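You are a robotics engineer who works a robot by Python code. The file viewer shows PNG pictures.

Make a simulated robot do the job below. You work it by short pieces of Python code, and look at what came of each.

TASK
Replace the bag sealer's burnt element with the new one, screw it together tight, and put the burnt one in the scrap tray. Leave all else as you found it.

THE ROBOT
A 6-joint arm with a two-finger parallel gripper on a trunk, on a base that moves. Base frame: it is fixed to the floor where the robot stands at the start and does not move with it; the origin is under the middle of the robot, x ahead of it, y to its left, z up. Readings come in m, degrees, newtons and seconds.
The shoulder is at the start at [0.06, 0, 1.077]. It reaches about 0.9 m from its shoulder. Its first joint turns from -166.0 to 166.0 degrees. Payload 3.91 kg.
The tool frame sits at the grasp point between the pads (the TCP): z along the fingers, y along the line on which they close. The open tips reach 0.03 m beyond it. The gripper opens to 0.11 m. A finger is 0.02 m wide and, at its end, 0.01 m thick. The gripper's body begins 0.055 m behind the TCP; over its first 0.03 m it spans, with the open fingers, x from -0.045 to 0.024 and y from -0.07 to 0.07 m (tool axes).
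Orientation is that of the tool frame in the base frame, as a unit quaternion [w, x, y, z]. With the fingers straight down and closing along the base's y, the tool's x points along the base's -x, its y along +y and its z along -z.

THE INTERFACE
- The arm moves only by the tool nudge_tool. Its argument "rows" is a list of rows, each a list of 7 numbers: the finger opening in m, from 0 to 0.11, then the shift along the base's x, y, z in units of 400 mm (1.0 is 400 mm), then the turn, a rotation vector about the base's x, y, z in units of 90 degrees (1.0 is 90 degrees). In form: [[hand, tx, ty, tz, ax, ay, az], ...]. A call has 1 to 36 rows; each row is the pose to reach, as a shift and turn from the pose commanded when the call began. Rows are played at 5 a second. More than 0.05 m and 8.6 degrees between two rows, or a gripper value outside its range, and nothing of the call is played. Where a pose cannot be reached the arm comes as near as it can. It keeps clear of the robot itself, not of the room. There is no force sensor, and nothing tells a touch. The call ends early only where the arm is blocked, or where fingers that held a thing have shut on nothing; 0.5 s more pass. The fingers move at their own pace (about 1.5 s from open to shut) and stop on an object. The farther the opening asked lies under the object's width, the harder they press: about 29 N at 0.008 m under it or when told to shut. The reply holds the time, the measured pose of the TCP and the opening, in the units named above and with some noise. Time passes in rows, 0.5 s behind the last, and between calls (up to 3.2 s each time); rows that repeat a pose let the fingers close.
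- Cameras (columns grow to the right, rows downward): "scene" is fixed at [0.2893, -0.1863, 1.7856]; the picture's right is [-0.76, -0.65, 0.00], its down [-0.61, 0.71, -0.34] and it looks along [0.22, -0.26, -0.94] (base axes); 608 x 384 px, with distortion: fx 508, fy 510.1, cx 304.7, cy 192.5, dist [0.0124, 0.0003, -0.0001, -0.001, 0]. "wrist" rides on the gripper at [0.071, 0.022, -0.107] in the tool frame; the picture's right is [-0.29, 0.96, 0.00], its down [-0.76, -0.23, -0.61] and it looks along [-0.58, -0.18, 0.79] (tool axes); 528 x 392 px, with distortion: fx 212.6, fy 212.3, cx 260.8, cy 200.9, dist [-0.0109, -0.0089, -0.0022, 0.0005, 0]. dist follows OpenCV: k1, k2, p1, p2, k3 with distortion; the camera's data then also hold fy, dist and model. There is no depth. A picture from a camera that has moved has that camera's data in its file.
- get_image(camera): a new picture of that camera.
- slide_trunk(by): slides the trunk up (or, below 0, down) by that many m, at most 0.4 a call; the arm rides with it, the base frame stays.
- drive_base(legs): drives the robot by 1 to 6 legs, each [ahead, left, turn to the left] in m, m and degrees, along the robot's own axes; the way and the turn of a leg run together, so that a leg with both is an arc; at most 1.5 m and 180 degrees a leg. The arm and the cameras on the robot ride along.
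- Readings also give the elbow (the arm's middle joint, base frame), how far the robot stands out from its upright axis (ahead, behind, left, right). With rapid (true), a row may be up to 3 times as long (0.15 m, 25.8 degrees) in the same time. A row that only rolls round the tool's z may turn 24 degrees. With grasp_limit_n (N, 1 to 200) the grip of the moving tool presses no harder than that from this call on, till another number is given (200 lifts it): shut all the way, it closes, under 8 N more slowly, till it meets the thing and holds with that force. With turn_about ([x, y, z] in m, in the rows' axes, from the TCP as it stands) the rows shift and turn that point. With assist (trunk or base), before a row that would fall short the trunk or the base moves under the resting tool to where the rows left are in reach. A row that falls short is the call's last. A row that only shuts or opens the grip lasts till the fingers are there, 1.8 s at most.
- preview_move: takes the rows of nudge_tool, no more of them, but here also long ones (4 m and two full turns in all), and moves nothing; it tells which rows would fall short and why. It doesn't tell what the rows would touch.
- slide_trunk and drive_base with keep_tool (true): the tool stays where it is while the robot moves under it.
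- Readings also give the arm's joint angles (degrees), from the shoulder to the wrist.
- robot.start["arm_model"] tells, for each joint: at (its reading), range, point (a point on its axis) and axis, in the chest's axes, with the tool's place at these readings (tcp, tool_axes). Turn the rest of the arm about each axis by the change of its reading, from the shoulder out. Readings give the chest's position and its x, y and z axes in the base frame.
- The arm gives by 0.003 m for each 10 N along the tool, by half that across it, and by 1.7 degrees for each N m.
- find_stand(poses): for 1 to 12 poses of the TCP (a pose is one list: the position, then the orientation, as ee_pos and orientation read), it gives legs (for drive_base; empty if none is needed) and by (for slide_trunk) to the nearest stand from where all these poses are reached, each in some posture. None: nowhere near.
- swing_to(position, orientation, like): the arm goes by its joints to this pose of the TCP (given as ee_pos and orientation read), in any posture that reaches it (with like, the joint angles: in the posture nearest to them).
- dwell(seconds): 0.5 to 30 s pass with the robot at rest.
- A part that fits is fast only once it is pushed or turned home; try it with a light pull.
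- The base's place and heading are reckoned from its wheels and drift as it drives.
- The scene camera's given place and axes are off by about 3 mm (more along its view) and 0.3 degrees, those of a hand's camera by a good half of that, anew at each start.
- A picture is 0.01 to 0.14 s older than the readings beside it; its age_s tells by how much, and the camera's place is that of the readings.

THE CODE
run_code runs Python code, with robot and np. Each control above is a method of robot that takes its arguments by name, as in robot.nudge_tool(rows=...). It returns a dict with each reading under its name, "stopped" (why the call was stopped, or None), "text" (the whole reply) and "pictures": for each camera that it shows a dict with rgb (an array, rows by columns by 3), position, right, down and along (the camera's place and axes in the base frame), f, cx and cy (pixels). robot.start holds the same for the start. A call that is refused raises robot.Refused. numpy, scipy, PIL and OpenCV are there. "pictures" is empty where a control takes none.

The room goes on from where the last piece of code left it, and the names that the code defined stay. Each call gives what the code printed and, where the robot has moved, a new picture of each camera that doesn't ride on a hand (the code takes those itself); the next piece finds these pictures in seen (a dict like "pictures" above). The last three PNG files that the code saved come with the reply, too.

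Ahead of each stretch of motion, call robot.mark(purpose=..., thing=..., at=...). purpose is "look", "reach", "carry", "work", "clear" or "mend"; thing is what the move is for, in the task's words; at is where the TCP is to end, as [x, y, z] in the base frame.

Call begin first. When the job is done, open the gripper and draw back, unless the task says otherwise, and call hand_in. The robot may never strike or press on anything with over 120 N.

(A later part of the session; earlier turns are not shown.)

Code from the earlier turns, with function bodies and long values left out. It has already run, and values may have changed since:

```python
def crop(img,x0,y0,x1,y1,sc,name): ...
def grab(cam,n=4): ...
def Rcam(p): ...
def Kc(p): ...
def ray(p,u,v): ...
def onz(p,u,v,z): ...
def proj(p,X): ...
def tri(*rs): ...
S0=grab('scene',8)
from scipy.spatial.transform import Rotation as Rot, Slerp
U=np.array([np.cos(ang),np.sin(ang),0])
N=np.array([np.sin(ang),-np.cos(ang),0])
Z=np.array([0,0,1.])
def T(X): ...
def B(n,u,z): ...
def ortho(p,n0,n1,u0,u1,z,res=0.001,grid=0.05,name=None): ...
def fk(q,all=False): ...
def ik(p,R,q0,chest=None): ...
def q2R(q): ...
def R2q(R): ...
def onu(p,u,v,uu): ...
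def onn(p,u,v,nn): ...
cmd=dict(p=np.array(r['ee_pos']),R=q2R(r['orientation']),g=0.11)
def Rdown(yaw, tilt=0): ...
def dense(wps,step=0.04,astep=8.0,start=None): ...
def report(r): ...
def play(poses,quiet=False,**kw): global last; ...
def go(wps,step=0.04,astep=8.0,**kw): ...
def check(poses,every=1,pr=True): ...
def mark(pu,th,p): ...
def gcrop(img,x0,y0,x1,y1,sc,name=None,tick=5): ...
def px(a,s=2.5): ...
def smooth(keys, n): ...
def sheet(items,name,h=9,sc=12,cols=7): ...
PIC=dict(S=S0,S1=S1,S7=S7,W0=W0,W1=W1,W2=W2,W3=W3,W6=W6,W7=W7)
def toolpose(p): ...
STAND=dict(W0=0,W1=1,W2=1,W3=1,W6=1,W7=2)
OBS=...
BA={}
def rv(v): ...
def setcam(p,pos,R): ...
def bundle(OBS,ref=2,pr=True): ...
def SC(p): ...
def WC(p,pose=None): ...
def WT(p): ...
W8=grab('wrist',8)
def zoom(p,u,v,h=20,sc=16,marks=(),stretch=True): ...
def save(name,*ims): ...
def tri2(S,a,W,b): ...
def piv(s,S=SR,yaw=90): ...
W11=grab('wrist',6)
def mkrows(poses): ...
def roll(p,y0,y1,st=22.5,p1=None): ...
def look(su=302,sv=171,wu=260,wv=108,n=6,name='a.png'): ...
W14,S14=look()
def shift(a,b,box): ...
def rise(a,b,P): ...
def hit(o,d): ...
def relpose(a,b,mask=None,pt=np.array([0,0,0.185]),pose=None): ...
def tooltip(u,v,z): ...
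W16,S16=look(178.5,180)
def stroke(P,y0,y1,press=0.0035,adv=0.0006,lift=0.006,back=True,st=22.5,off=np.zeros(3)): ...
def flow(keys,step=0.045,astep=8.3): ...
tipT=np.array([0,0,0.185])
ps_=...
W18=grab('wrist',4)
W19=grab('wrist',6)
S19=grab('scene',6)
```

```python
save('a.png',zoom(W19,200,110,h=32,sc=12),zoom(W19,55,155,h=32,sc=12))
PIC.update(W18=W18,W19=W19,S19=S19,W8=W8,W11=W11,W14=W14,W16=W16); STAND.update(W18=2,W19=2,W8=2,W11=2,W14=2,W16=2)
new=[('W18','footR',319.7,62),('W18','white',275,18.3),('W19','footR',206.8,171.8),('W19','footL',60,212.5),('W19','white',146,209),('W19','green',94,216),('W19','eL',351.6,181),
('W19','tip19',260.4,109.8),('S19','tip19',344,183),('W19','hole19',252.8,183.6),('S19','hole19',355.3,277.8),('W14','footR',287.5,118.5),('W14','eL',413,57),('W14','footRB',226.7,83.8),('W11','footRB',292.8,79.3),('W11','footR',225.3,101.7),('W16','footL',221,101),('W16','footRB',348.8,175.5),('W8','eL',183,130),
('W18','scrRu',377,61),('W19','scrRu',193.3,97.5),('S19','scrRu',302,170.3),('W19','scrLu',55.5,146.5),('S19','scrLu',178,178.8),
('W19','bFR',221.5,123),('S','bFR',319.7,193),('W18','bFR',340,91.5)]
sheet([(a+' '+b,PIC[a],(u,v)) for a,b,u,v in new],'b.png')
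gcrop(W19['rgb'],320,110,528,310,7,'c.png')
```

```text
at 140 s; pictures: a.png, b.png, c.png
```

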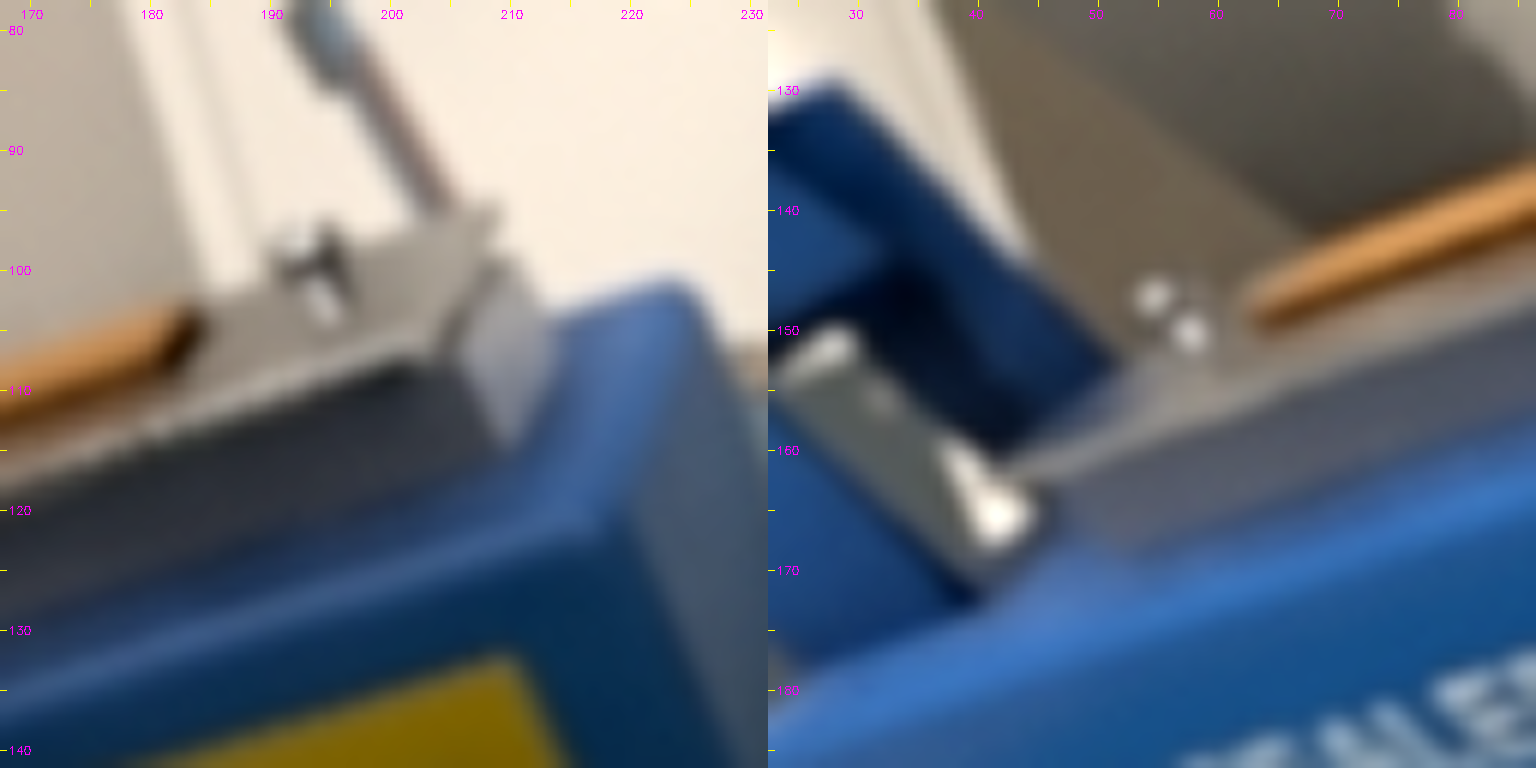

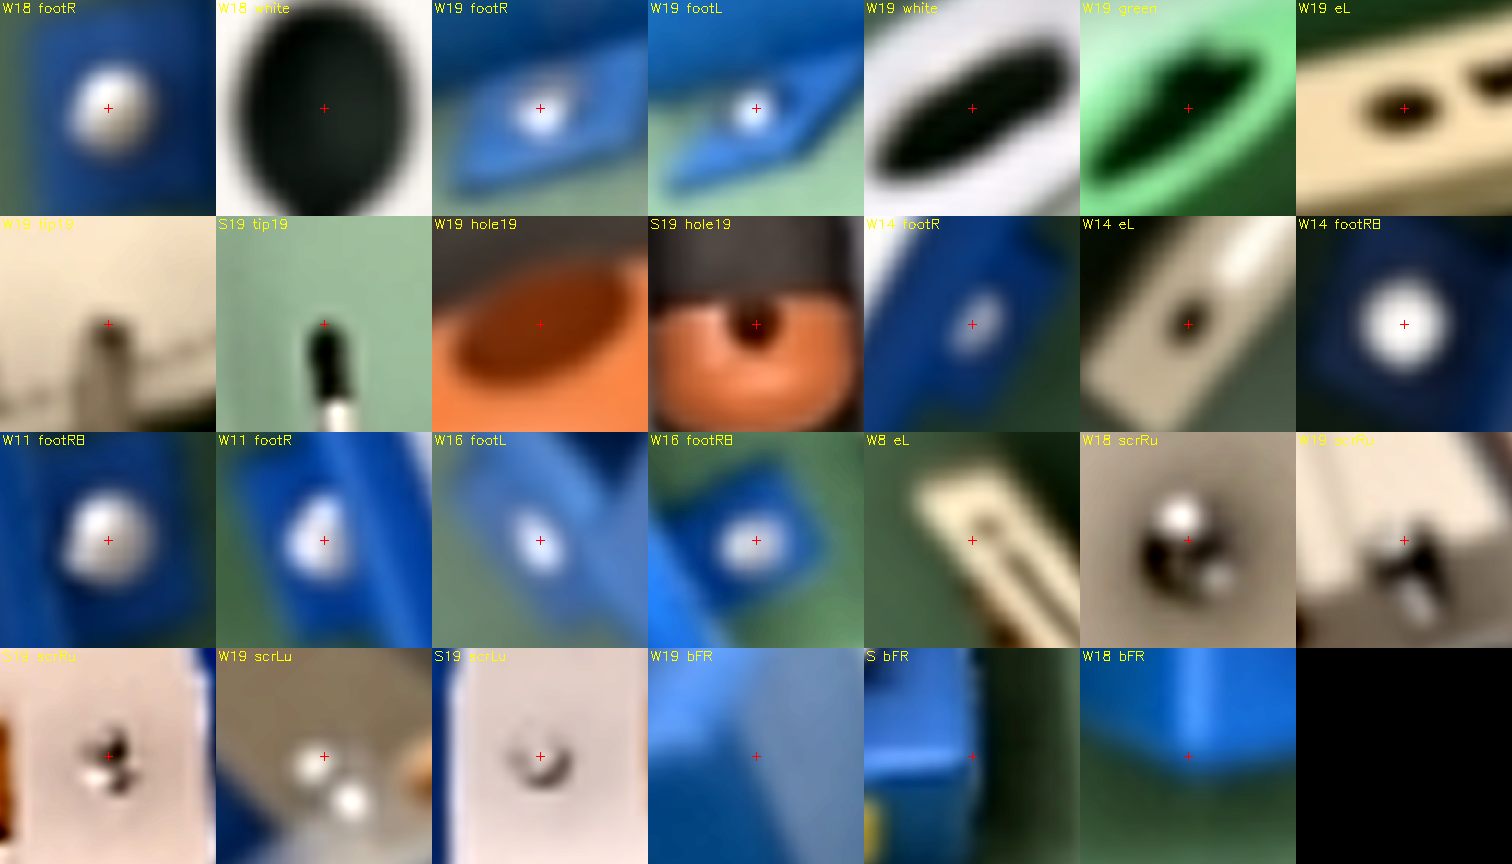

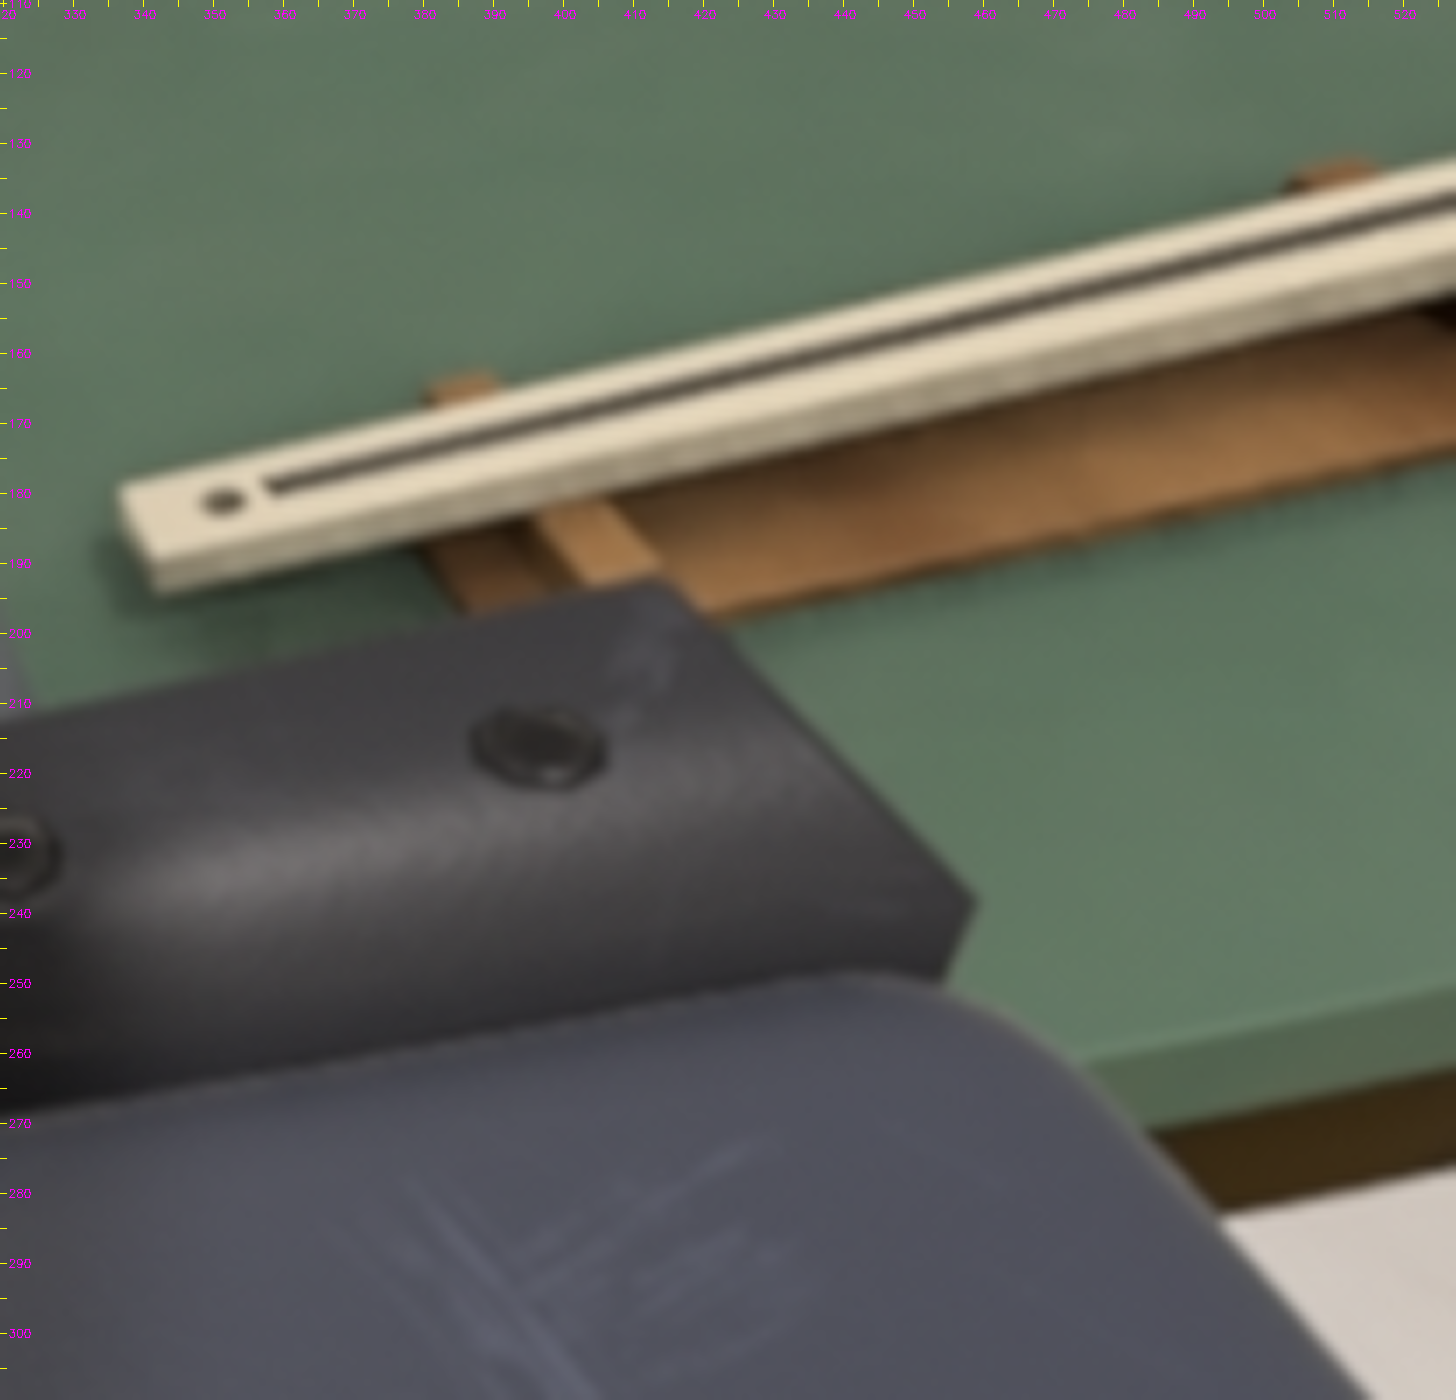

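```python
fix={('W8','eL'):(184.2,128.8),('W19','eL'):(351.4,181.2),('W19','white'):(145.6,209.6),('W19','green'):(93,217.2),('W14','footR'):(287.7,118.5),('S19','hole19'):(355.1,277.8),('W18','scrRu'):(377.3,61.3)}
OBS+=[(a,b)+fix.get((a,b),(u,v)) for a,b,u,v in new if b!='bFR']
bundle(OBS)
for k in ('tip19','hole19'): print(k,cmd['R'].T@(BA['L'][k]-cmd['p']))
c=BA['cams']['W19']; cs=BA['cams']['S']
for z in (0.79,0.795,0.80): print(z,T(onz(c,500,255.5,z)),T(onz(cs,440,292.5,z)),T(onz(cs,300,303.3,z)),T(onz(BA['cams']['W18'],210,86,z)),T(onz(c,199.5,178.8,z)),T(onz(cs,294.7,216.2,z)))
print('frame front edge',T(onn(c,203.5,105,0.6765)),T(onn(c,203.8,107.2,0.6765)),'jaw',T(onz(c,209.7,115.5,0.86)),T(onz(c,213.5,106,0.86)),'cover',T(onn(c,180,106.5,0.692)),T(onn(c,182.8,102.3,0.713)),T(onn(c,181.5,109.3,0.692)))
print('elem',T(onz(c,336.3,179,0.815)),T(onz(c,341.7,190,0.815)),T(onn(c,342,194.8,0.5355)))
```

```text
rms px 0.21982811915867406 big []
scene [ 0.1431  0.3155  0.9953 -0.874  -0.51    0.7079] wrist [ 0.4477  0.4486 -0.1127 -0.9003  0.3877  0.3312] stands [[ 0.0023  0.0024 -0.0027]
 [ 0.0015  0.0005 -0.0019]
 [ 0.      0.      0.    ]]
b2 [0.6743 0.7945 0.8122] [1.8 2.2 2.4]
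c3 [0.6842 0.783  0.809 ] [1.8 2.3 2.5]
eL [ 0.542  -0.0886  0.817 ] [0.8 0.8 0.9]
eR [ 0.5423 -0.2655  0.8128] [1.3 1.4 2.2]
fBR [0.7312 0.0418 0.8727] [0.7 1.  1.5]
fFL [0.6794 0.3101 0.8729] [1.8 1.2 2.7]
fFR [0.6757 0.0426 0.8758] [0.7 0.9 1.1]
footL [0.6476 0.3254 0.804 ] [0.9 0.9 1.3]
footR [0.648  0.0668 0.8036] [0.6 0.6 0.9]
footRB [0.7575 0.0665 0.8038] [0.7 0.7 2. ]
green [0.5945 0.2111 0.8139] [0.8 0.8 1.1]
hole [0.5234 0.83   0.8275] [1.6 1.6 2.5]
hole19 [ 0.4936 -0.0219  0.8729] [1.  0.9 1.2]
mat [0.4678 0.5369 0.7964] [1.4 1.4 1.5]
orange [0.6482 0.5609 0.8148] [1.2 1.5 1.4]
scrL [0.7023 0.294  0.8788] [1.7 1.2 2.4]
scrLu [0.703  0.2932 0.8845] [1.3 0.9 1.2]
scrR [0.7019 0.0583 0.8794] [0.6 0.9 1.1]
scrRu [0.7019 0.0582 0.8839] [0.7 0.8 1. ]
tip19 [ 0.684  -0.023   0.8489] [1.  1.  1.1]
tip7 [0.6814 0.061  0.9426] [0.8 0.9 1.5]
wBR [0.7118 0.0747 0.8813] [0.8 1.1 1.5]
wFL [0.6909 0.2762 0.8819] [1.6 1.2 2.4]
wFR [0.6915 0.0754 0.8794] [0.7 1.1 1.3]
white [0.5867 0.1313 0.8107] [0.7 0.7 1. ]
tip19 [-0.0008  0.001   0.1793]
hole19 [ 0.0122 -0.0001 -0.0121]
0.79 [ 0.4717 -0.1551  0.79  ] [ 0.4676 -0.1913  0.79  ] [0.4671 0.08   0.79  ] [0.4658 0.0662 0.79  ] [0.6583 0.0875 0.79  ] [0.6416 0.0786 0.79  ]
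0.795 [ 0.4693 -0.1513  0.795 ] [ 0.467 -0.19   0.795] [0.4665 0.08   0.795 ] [0.467  0.0665 0.795 ] [0.6495 0.083  0.795 ] [0.6401 0.0786 0.795 ]
0.8 [ 0.4669 -0.1475  0.8   ] [ 0.4663 -0.1886  0.8   ] [0.4658 0.0799 0.8   ] [0.4682 0.0667 0.8   ] [0.6408 0.0786 0.8   ] [0.6386 0.0785 0.8   ]
frame front edge [0.6765 0.0413 0.8771] [0.6765 0.0421 0.8747] jaw [0.6891 0.0433 0.86  ] [0.7298 0.0443 0.86  ] cover [0.692  0.076  0.8811] [0.713  0.078  0.8808] [0.692  0.0759 0.8774]
elem [ 0.5521 -0.0791  0.815 ] [ 0.5366 -0.079   0.815 ] [ 0.5355 -0.0787  0.8108]
at 140 s; pictures: none, as the robot has not moved
```

```python
PARK=dict(p=B(0.505,-0.022,0.8148),R=Rdown(0,87.8))
mark('carry','screwdriver',PARK['p'])
r=go([(PARK['p']+0.008*Z,PARK['R'],None,0.02),(PARK['p'],None,None,0.004),(None,None,None),(None,None,0.048)])
W20=grab('wrist',6); S20=grab('scene',6)
save('a.png',zoom(W19,260,165,h=70,sc=4,stretch=False),zoom(W20,260,165,h=70,sc=4,stretch=False),zoom(S20,350,250,h=70,sc=4,stretch=False))
```

```text
t 141.3 cmd [ 0.505  -0.022   0.8148] err mm [-0.4  0.5  0.1] deg [-0.11 -0.05 -0.04] g 0.0474 q [126.3, 81.5, 0.0, 93.7, 98.8, 87.1, 4.6] stop None
at 141 s; pictures: scene, a.png
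```

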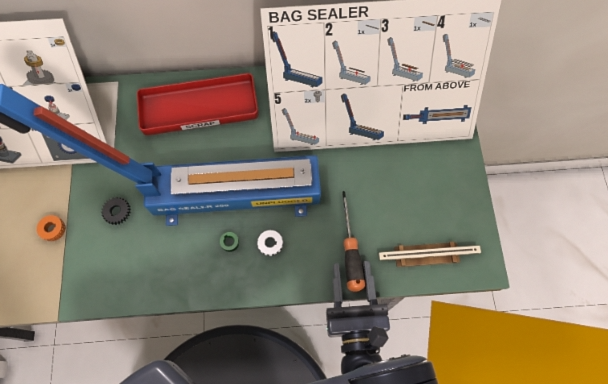

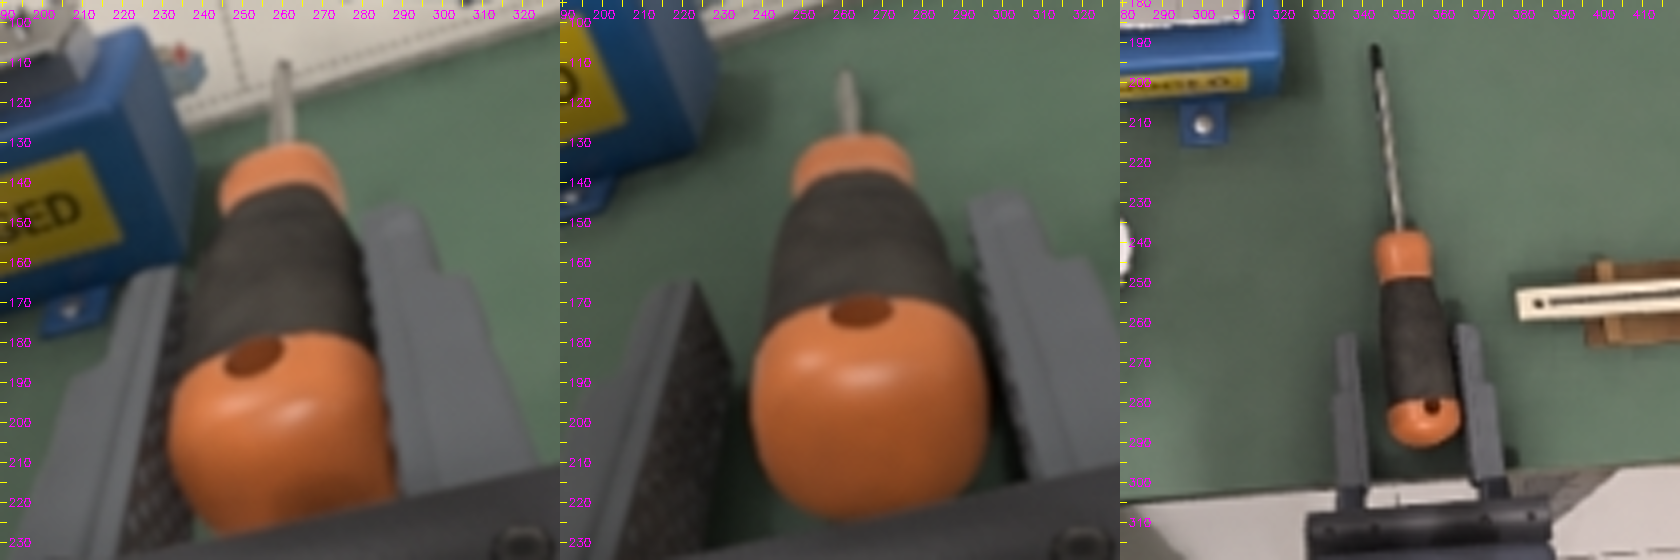

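```python
ps_=flow([(0.505,-0.022,0.8148,0,87.8,0.048),(0.505,-0.022,0.865,0,87.8,0.05),(0.58,0.06,0.965,40,40,0.07),(0.7025,0.176,0.965,90,0,0.08)],step=0.035)
check(ps_,4); print([np.round(T(p+R@[0,0,.03]),2) for p,R,g in ps_[::2]],len(ps_))
mark('reach','clamp frame',B(0.7025,0.176,0.903))
r=play(ps_); W21=grab('wrist',6); S21=grab('scene',6)
gcrop(W21['rgb'],100,0,420,260,4,'a.png',tick=10); gcrop(S21['rgb'],140,130,420,340,5,'c.png')
```

```text
0 [126.  76.   0.  97.  98.  87.   7.] 0.0 elb [ 0.299 -0.012  1.193] wr [ 0.3   -0.022  0.856]
4 [120.  51.   0. 103.  81.  71.  27.] 0.0 elb [0.315 0.073 1.327] wr [ 0.346 -0.041  1.012]
8 [106.  40.   0.  97.  53.  62.  50.] 0.0 elb [0.35  0.146 1.375] wr [ 0.452 -0.034  1.109]
12 [87. 38.  0. 90. 27. 60. 64.] 0.0 elb [0.394 0.196 1.383] wr [0.578 0.031 1.153]
16 [68. 40.  0. 83.  5. 59. 71.] 0.0 elb [0.438 0.248 1.376] wr [0.683 0.145 1.169]
17 [64. 40.  0. 82. -0. 58. 71.] 0.0 elb [0.448 0.262 1.374] wr [0.703 0.176 1.17 ]
[array([ 0.53, -0.02,  0.85]), array([ 0.54, -0.01,  0.91]), array([0.56, 0.01, 0.93]), array([0.57, 0.04, 0.94]), array([0.59, 0.06, 0.94]), array([0.61, 0.09, 0.94]), array([0.63, 0.11, 0.94]), array([0.65, 0.14, 0.94]), array([0.69, 0.16, 0.94])] 18
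t 146.0 cmd [0.7025 0.176  0.965 ] err mm [-1.3  0.6 -0.3] deg [-0.13 -0.32 -0.04] g 0.0799 q [63.8, 39.9, 0.0, 82.3, 0.0, 57.4, 71.5] stop None
at 146 s; pictures: scene, a.png, c.png
```

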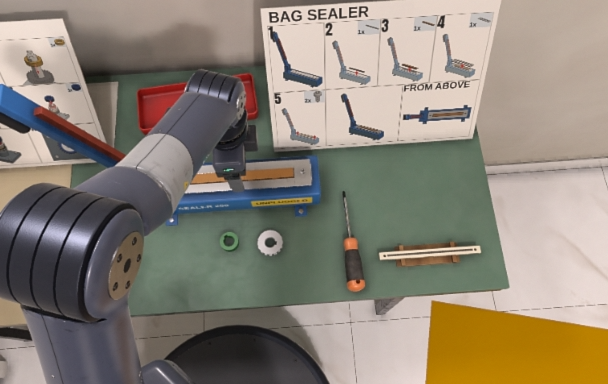

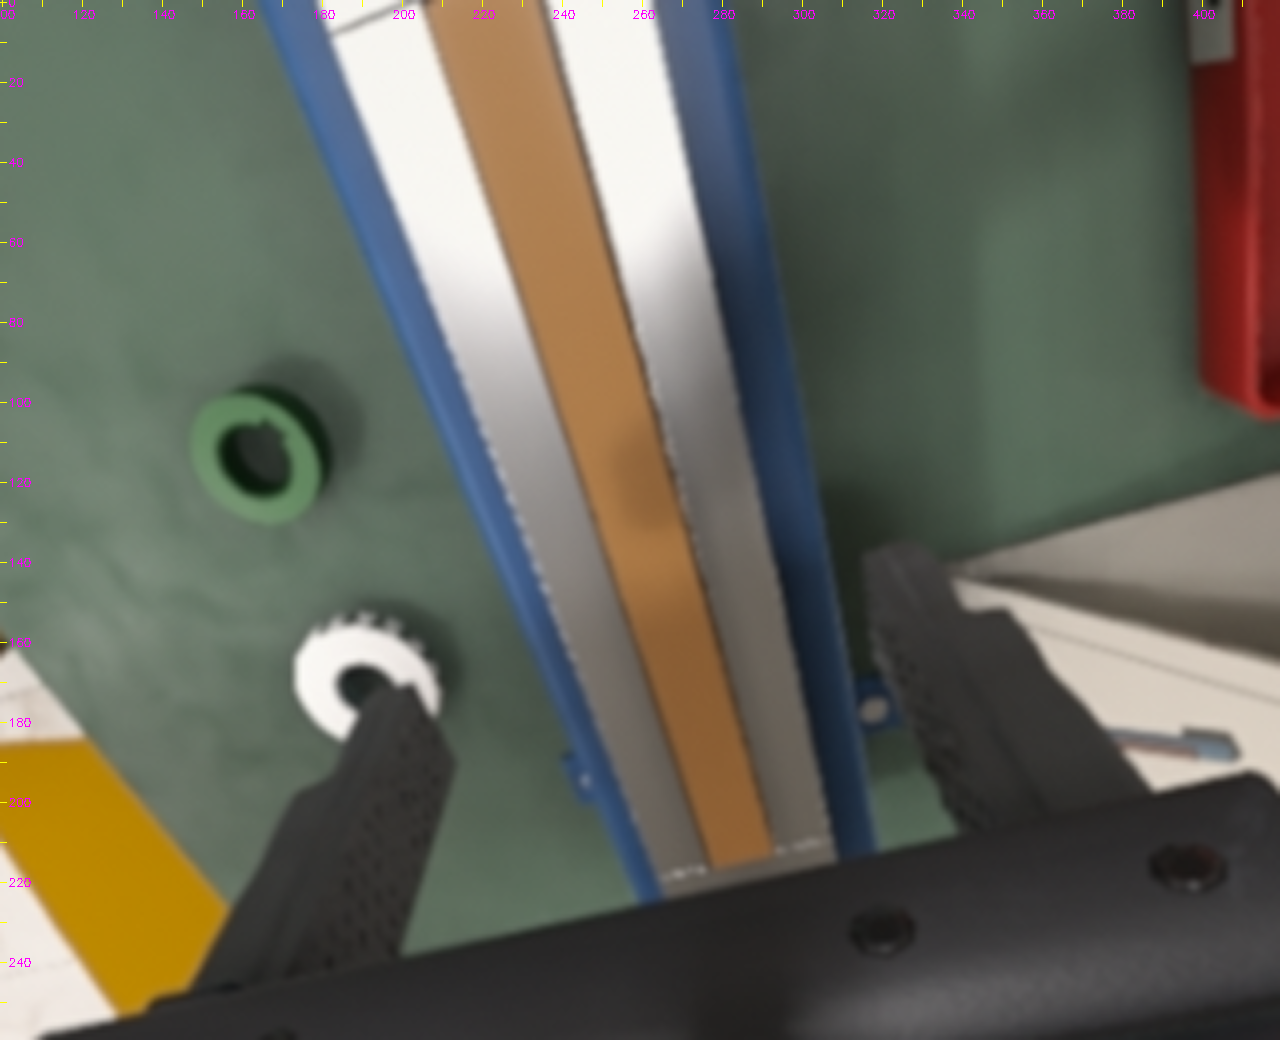

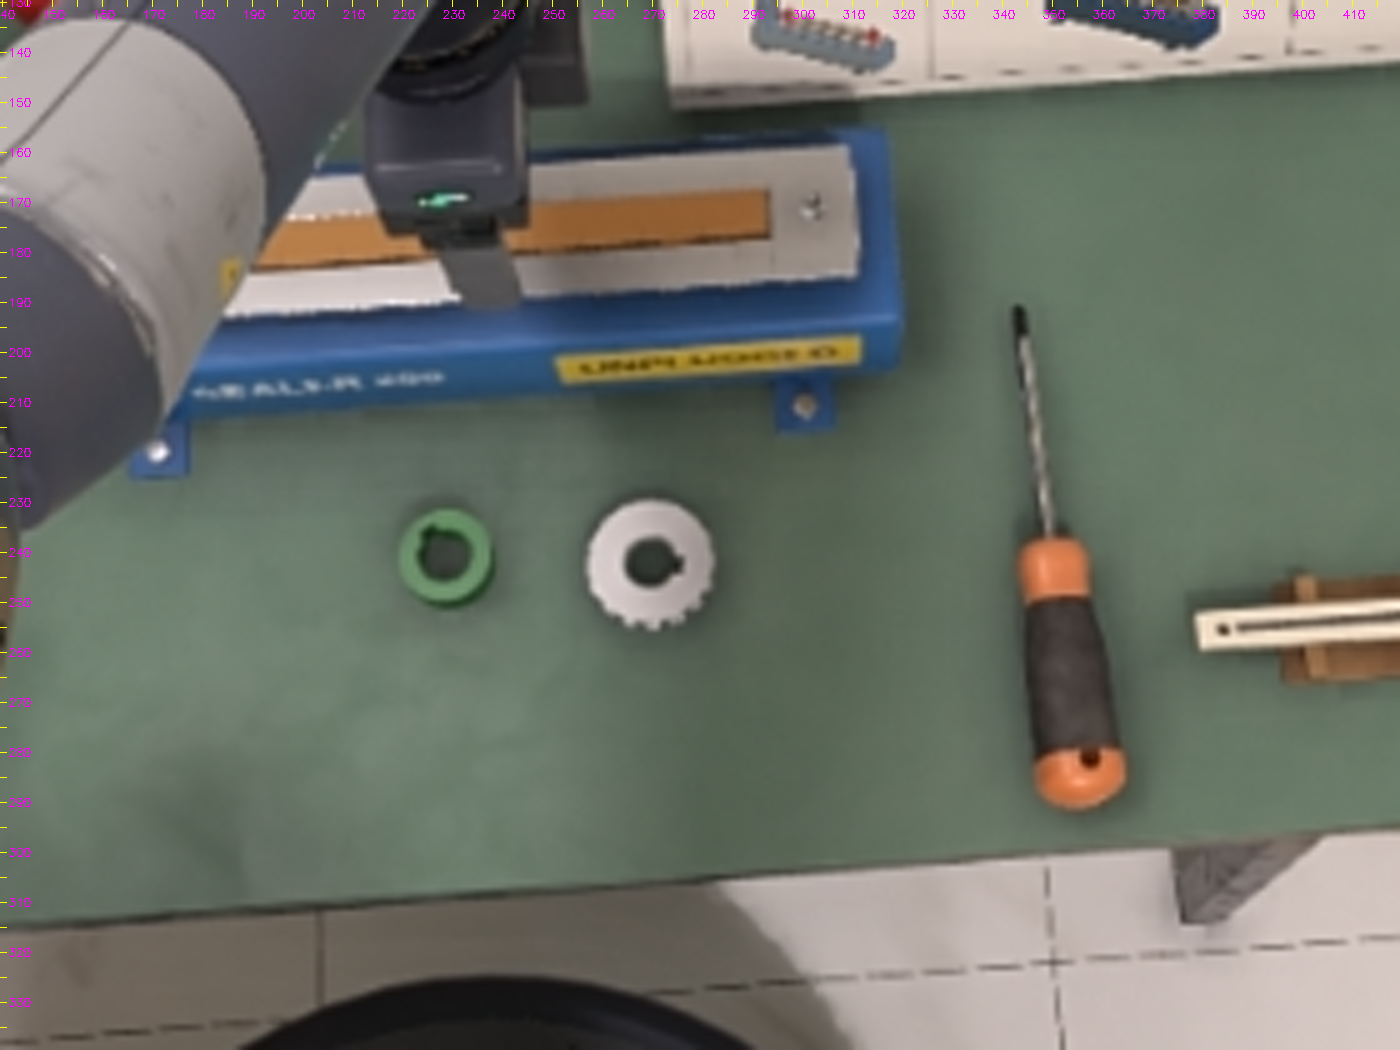

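```python
from scipy.ndimage import map_coordinates, gaussian_filter1d
def prof(c,ns,us,z):
    UU,NN=np.meshgrid(us,ns); X=NN[...,None]*N+UU[...,None]*U+z*Z; uv=proj(c,X.reshape(-1,3))
    return np.stack([map_coordinates(c['rgb'][...,k].astype(float),[uv[:,1],uv[:,0]],order=3,mode='nearest') for k in range(3)],-1).reshape(len(ns),len(us),3)
def peak(xs,P):
    g=np.linalg.norm(np.gradient(gaussian_filter1d(P,2,axis=0),axis=0),axis=1); i=np.argmax(g); lo=i;hi=i
    while lo>0 and g[lo-1]>.5*g[i]: lo-=1
    while hi<len(g)-1 and g[hi+1]>.5*g[i]: hi+=1
    w=g[lo:hi+1]-.5*g[i]; return float((xs[lo:hi+1]*w).sum()/w.sum())
def edge_n(c,n0,u,z,w=0.004,du=0.008):
    ns=np.arange(n0-w,n0+w,0.0001); return round(peak(ns,prof(c,ns,np.linspace(u-du,u+du,21),z).mean(1)),4)
def edge_u(c,u0,n,z,w=0.004,dn=0.004):
    us=np.arange(u0-w,u0+w,0.0001); return round(peak(us,prof(c,np.linspace(n-dn,n+dn,21),us,z).mean(0)),4)
W21['cmd']=(cmd['p'].copy(),cmd['R'].copy())
for c in (WC(W21),WC(W21,W21['cmd']),SC(S20)):
    print([(edge_n(c,0.676,u,0.877),edge_n(c,0.731,u,0.877)) for u in (0.09,0.14,0.20,0.25)])
print([ (edge_u(SC(S),0.042,0.703,0.877,dn=.02),edge_u(SC(S),0.31,0.703,0.877,dn=.02)) for S in (S0,S20)])
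print([(edge_n(SC(S0),0.676,u,0.877),edge_n(SC(S0),0.731,u,0.877)) for u in (0.09,0.14,0.20,0.25)])
g=0.08; pts=[[x,y,0.03] for x in (-.01,.01) for y in (-g/2,g/2)]; m=proj(WT(W21),pts); print(m)
save('a.png',zoom(W21,205,180,h=30,sc=12,marks=m),zoom(W21,322,150,h=30,sc=12,marks=m))
c=WC(W20); m=proj(c,[B(0.676,0.0425,z) for z in (0.87,0.875,0.88)]+[B(0.676,0.1,z) for z in (0.87,0.875,0.88)])
save('b.png',zoom(W20,*m[1],h=45,sc=12,marks=m))
```

```text
[(0.6753, 0.7304), (0.6758, 0.7308), (0.6763, 0.731), (0.6771, 0.7314)]
[(0.6767, 0.732), (0.6769, 0.7321), (0.6771, 0.732), (0.6777, 0.7322)]
[(0.6744, 0.7295), (0.6747, 0.7297), (0.6757, 0.7301), (0.6757, 0.7303)]
[(0.0413, 0.3097), (0.0414, 0.3096)]
[(0.6748, 0.7299), (0.6748, 0.7298), (0.6753, 0.7299), (0.6751, 0.7299)]
[[214.291  190.2191]
 [316.3303 163.6618]
 [202.9099 168.692 ]
 [312.2308 137.8156]]
at 146 s; pictures: a.png, b.png
```

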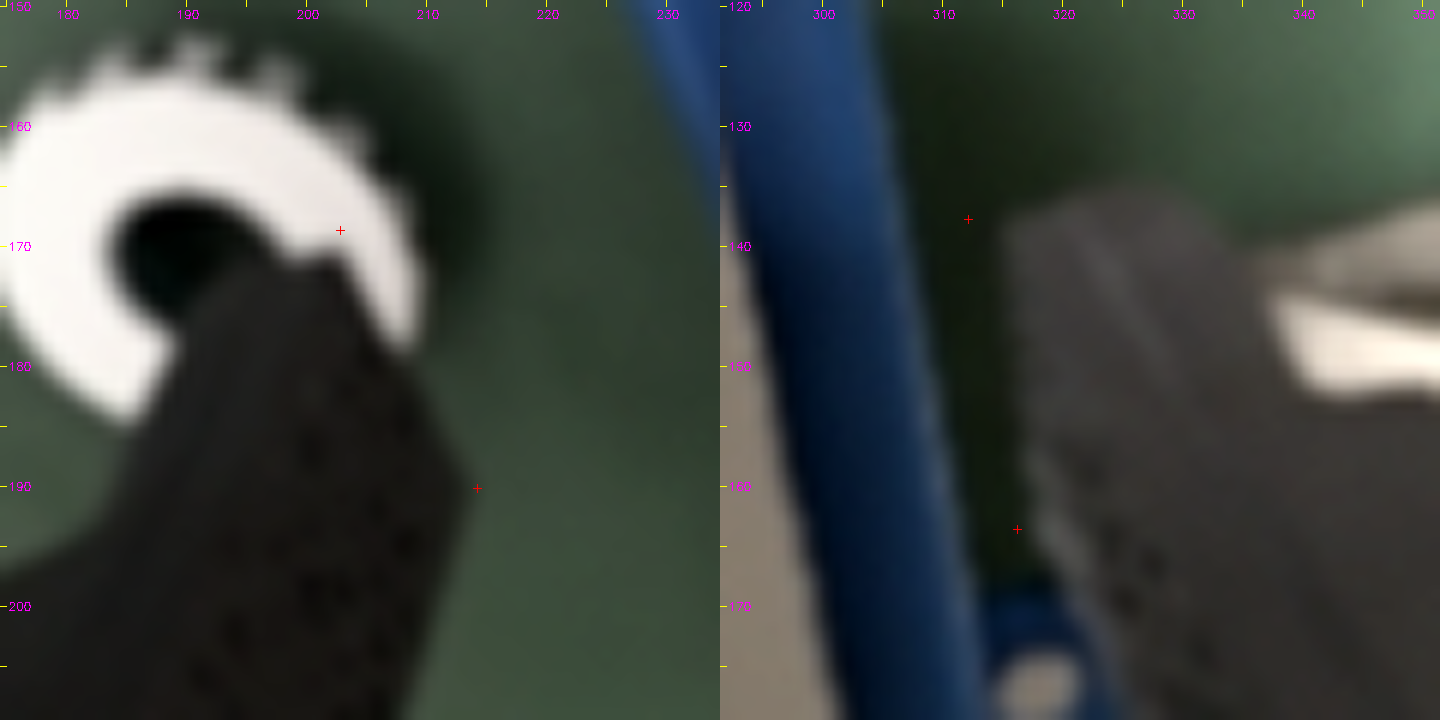

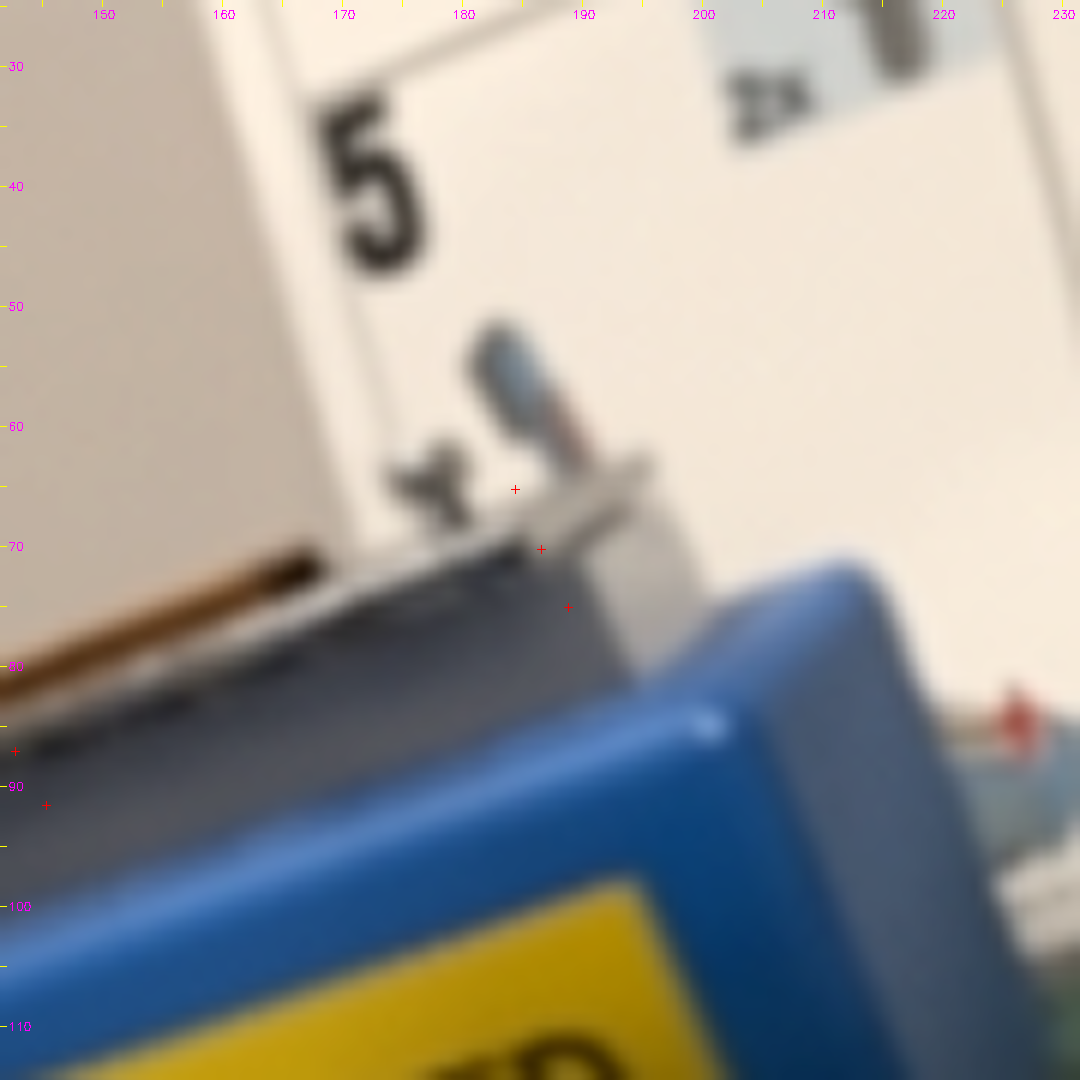

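```python
FR=dict(p=B(0.7037,0.176,0.9030),R=Rdown(89.9))
r=go([(FR['p']+0.012*Z,FR['R'],0.07,0.025),(FR['p'],None,0.066,0.006),(None,None,0.062),(None,None,0.0)],grasp_limit_n=25)
def shot(n=6):
    W=grab('wrist',n); S=grab('scene',n); W['cmd']=(cmd['p'].copy(),cmd['R'].copy()); return W,S
W22,S22=shot()
def frame_s(S,us=(0.06,0.09,0.14,0.22,0.25),z=0.877,n0=0.7025):
    c=SC(S); return [round((edge_n(c,n0-.0275,u,z)+edge_n(c,n0+.0275,u,z))/2,4) for u in us],edge_u(c,0.042,n0,z,dn=.02)
print(frame_s(S0),frame_s(S20),frame_s(S22),sep='\n')
def show(W,S,box=(140,130,420,340)):
    gcrop(W['rgb'],100,0,420,260,3,'a.png',tick=10); gcrop(S['rgb'],*box,5,'c.png')
show(W22,S22)
```

```text
t 148.4 cmd [0.7037 0.176  0.903 ] err mm [-2.   0.7  0.7] deg [-0.06  0.15 -0.05] g 0.0536 q [63.7, 46.7, 0.0, 83.5, 0.0, 49.9, 71.5] stop None
([0.7021, 0.7024, 0.7023, 0.7026, 0.7025], 0.0413)
([0.7015, 0.702, 0.7022, 0.703, 0.703], 0.0414)
([0.7013, 0.7017, 0.7019, 0.7016, 0.7024], 0.0414)
at 148 s; pictures: scene, a.png, c.png
```

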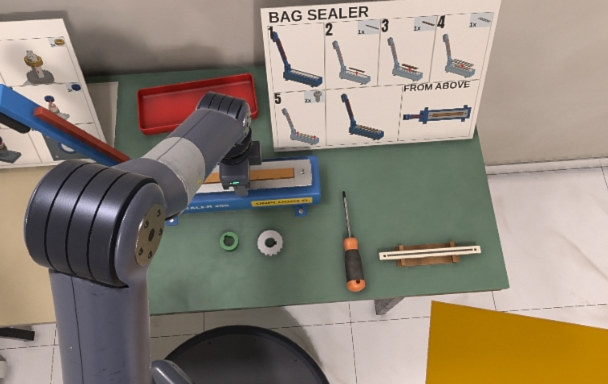

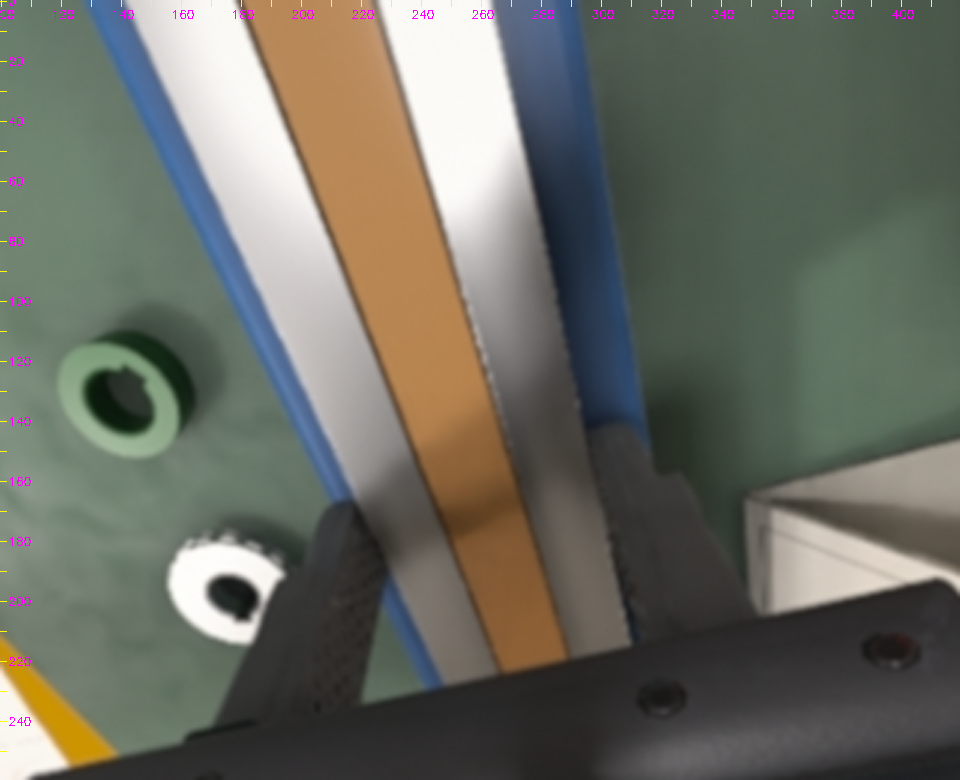

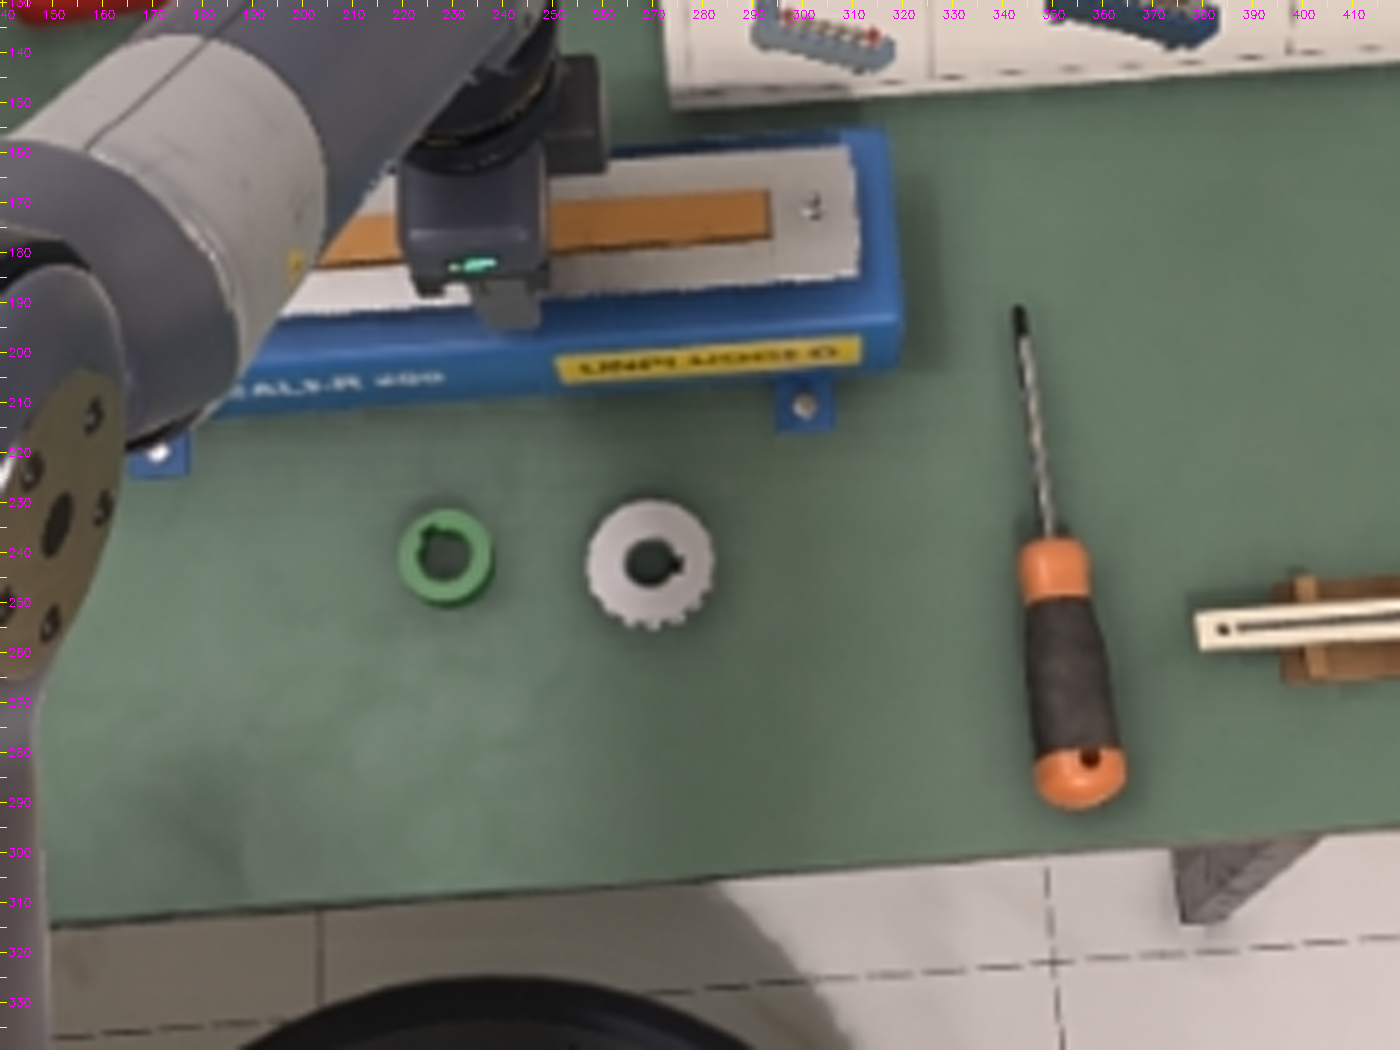

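```python
mark('carry','clamp frame',FR['p']+0.025*Z)
r=go([(FR['p']+0.012*Z,None,None,0.002),(FR['p']+0.025*Z,None,None,0.005)])
W23,S23=shot(); show(W23,S23)
save('b.png',zoom(W22,220,180,h=30,sc=12),zoom(W23,220,180,h=30,sc=12))
```

```text
t 150.6 cmd [0.7037 0.176  0.928 ] err mm [ 1.2  2.3 -2.3] deg [-0.23  0.34 -0.05] g 0.0536 q [63.6, 44.2, 0.0, 83.0, -0.3, 52.9, 71.9] stop None
at 151 s; pictures: scene, a.png, c.png, b.png
```

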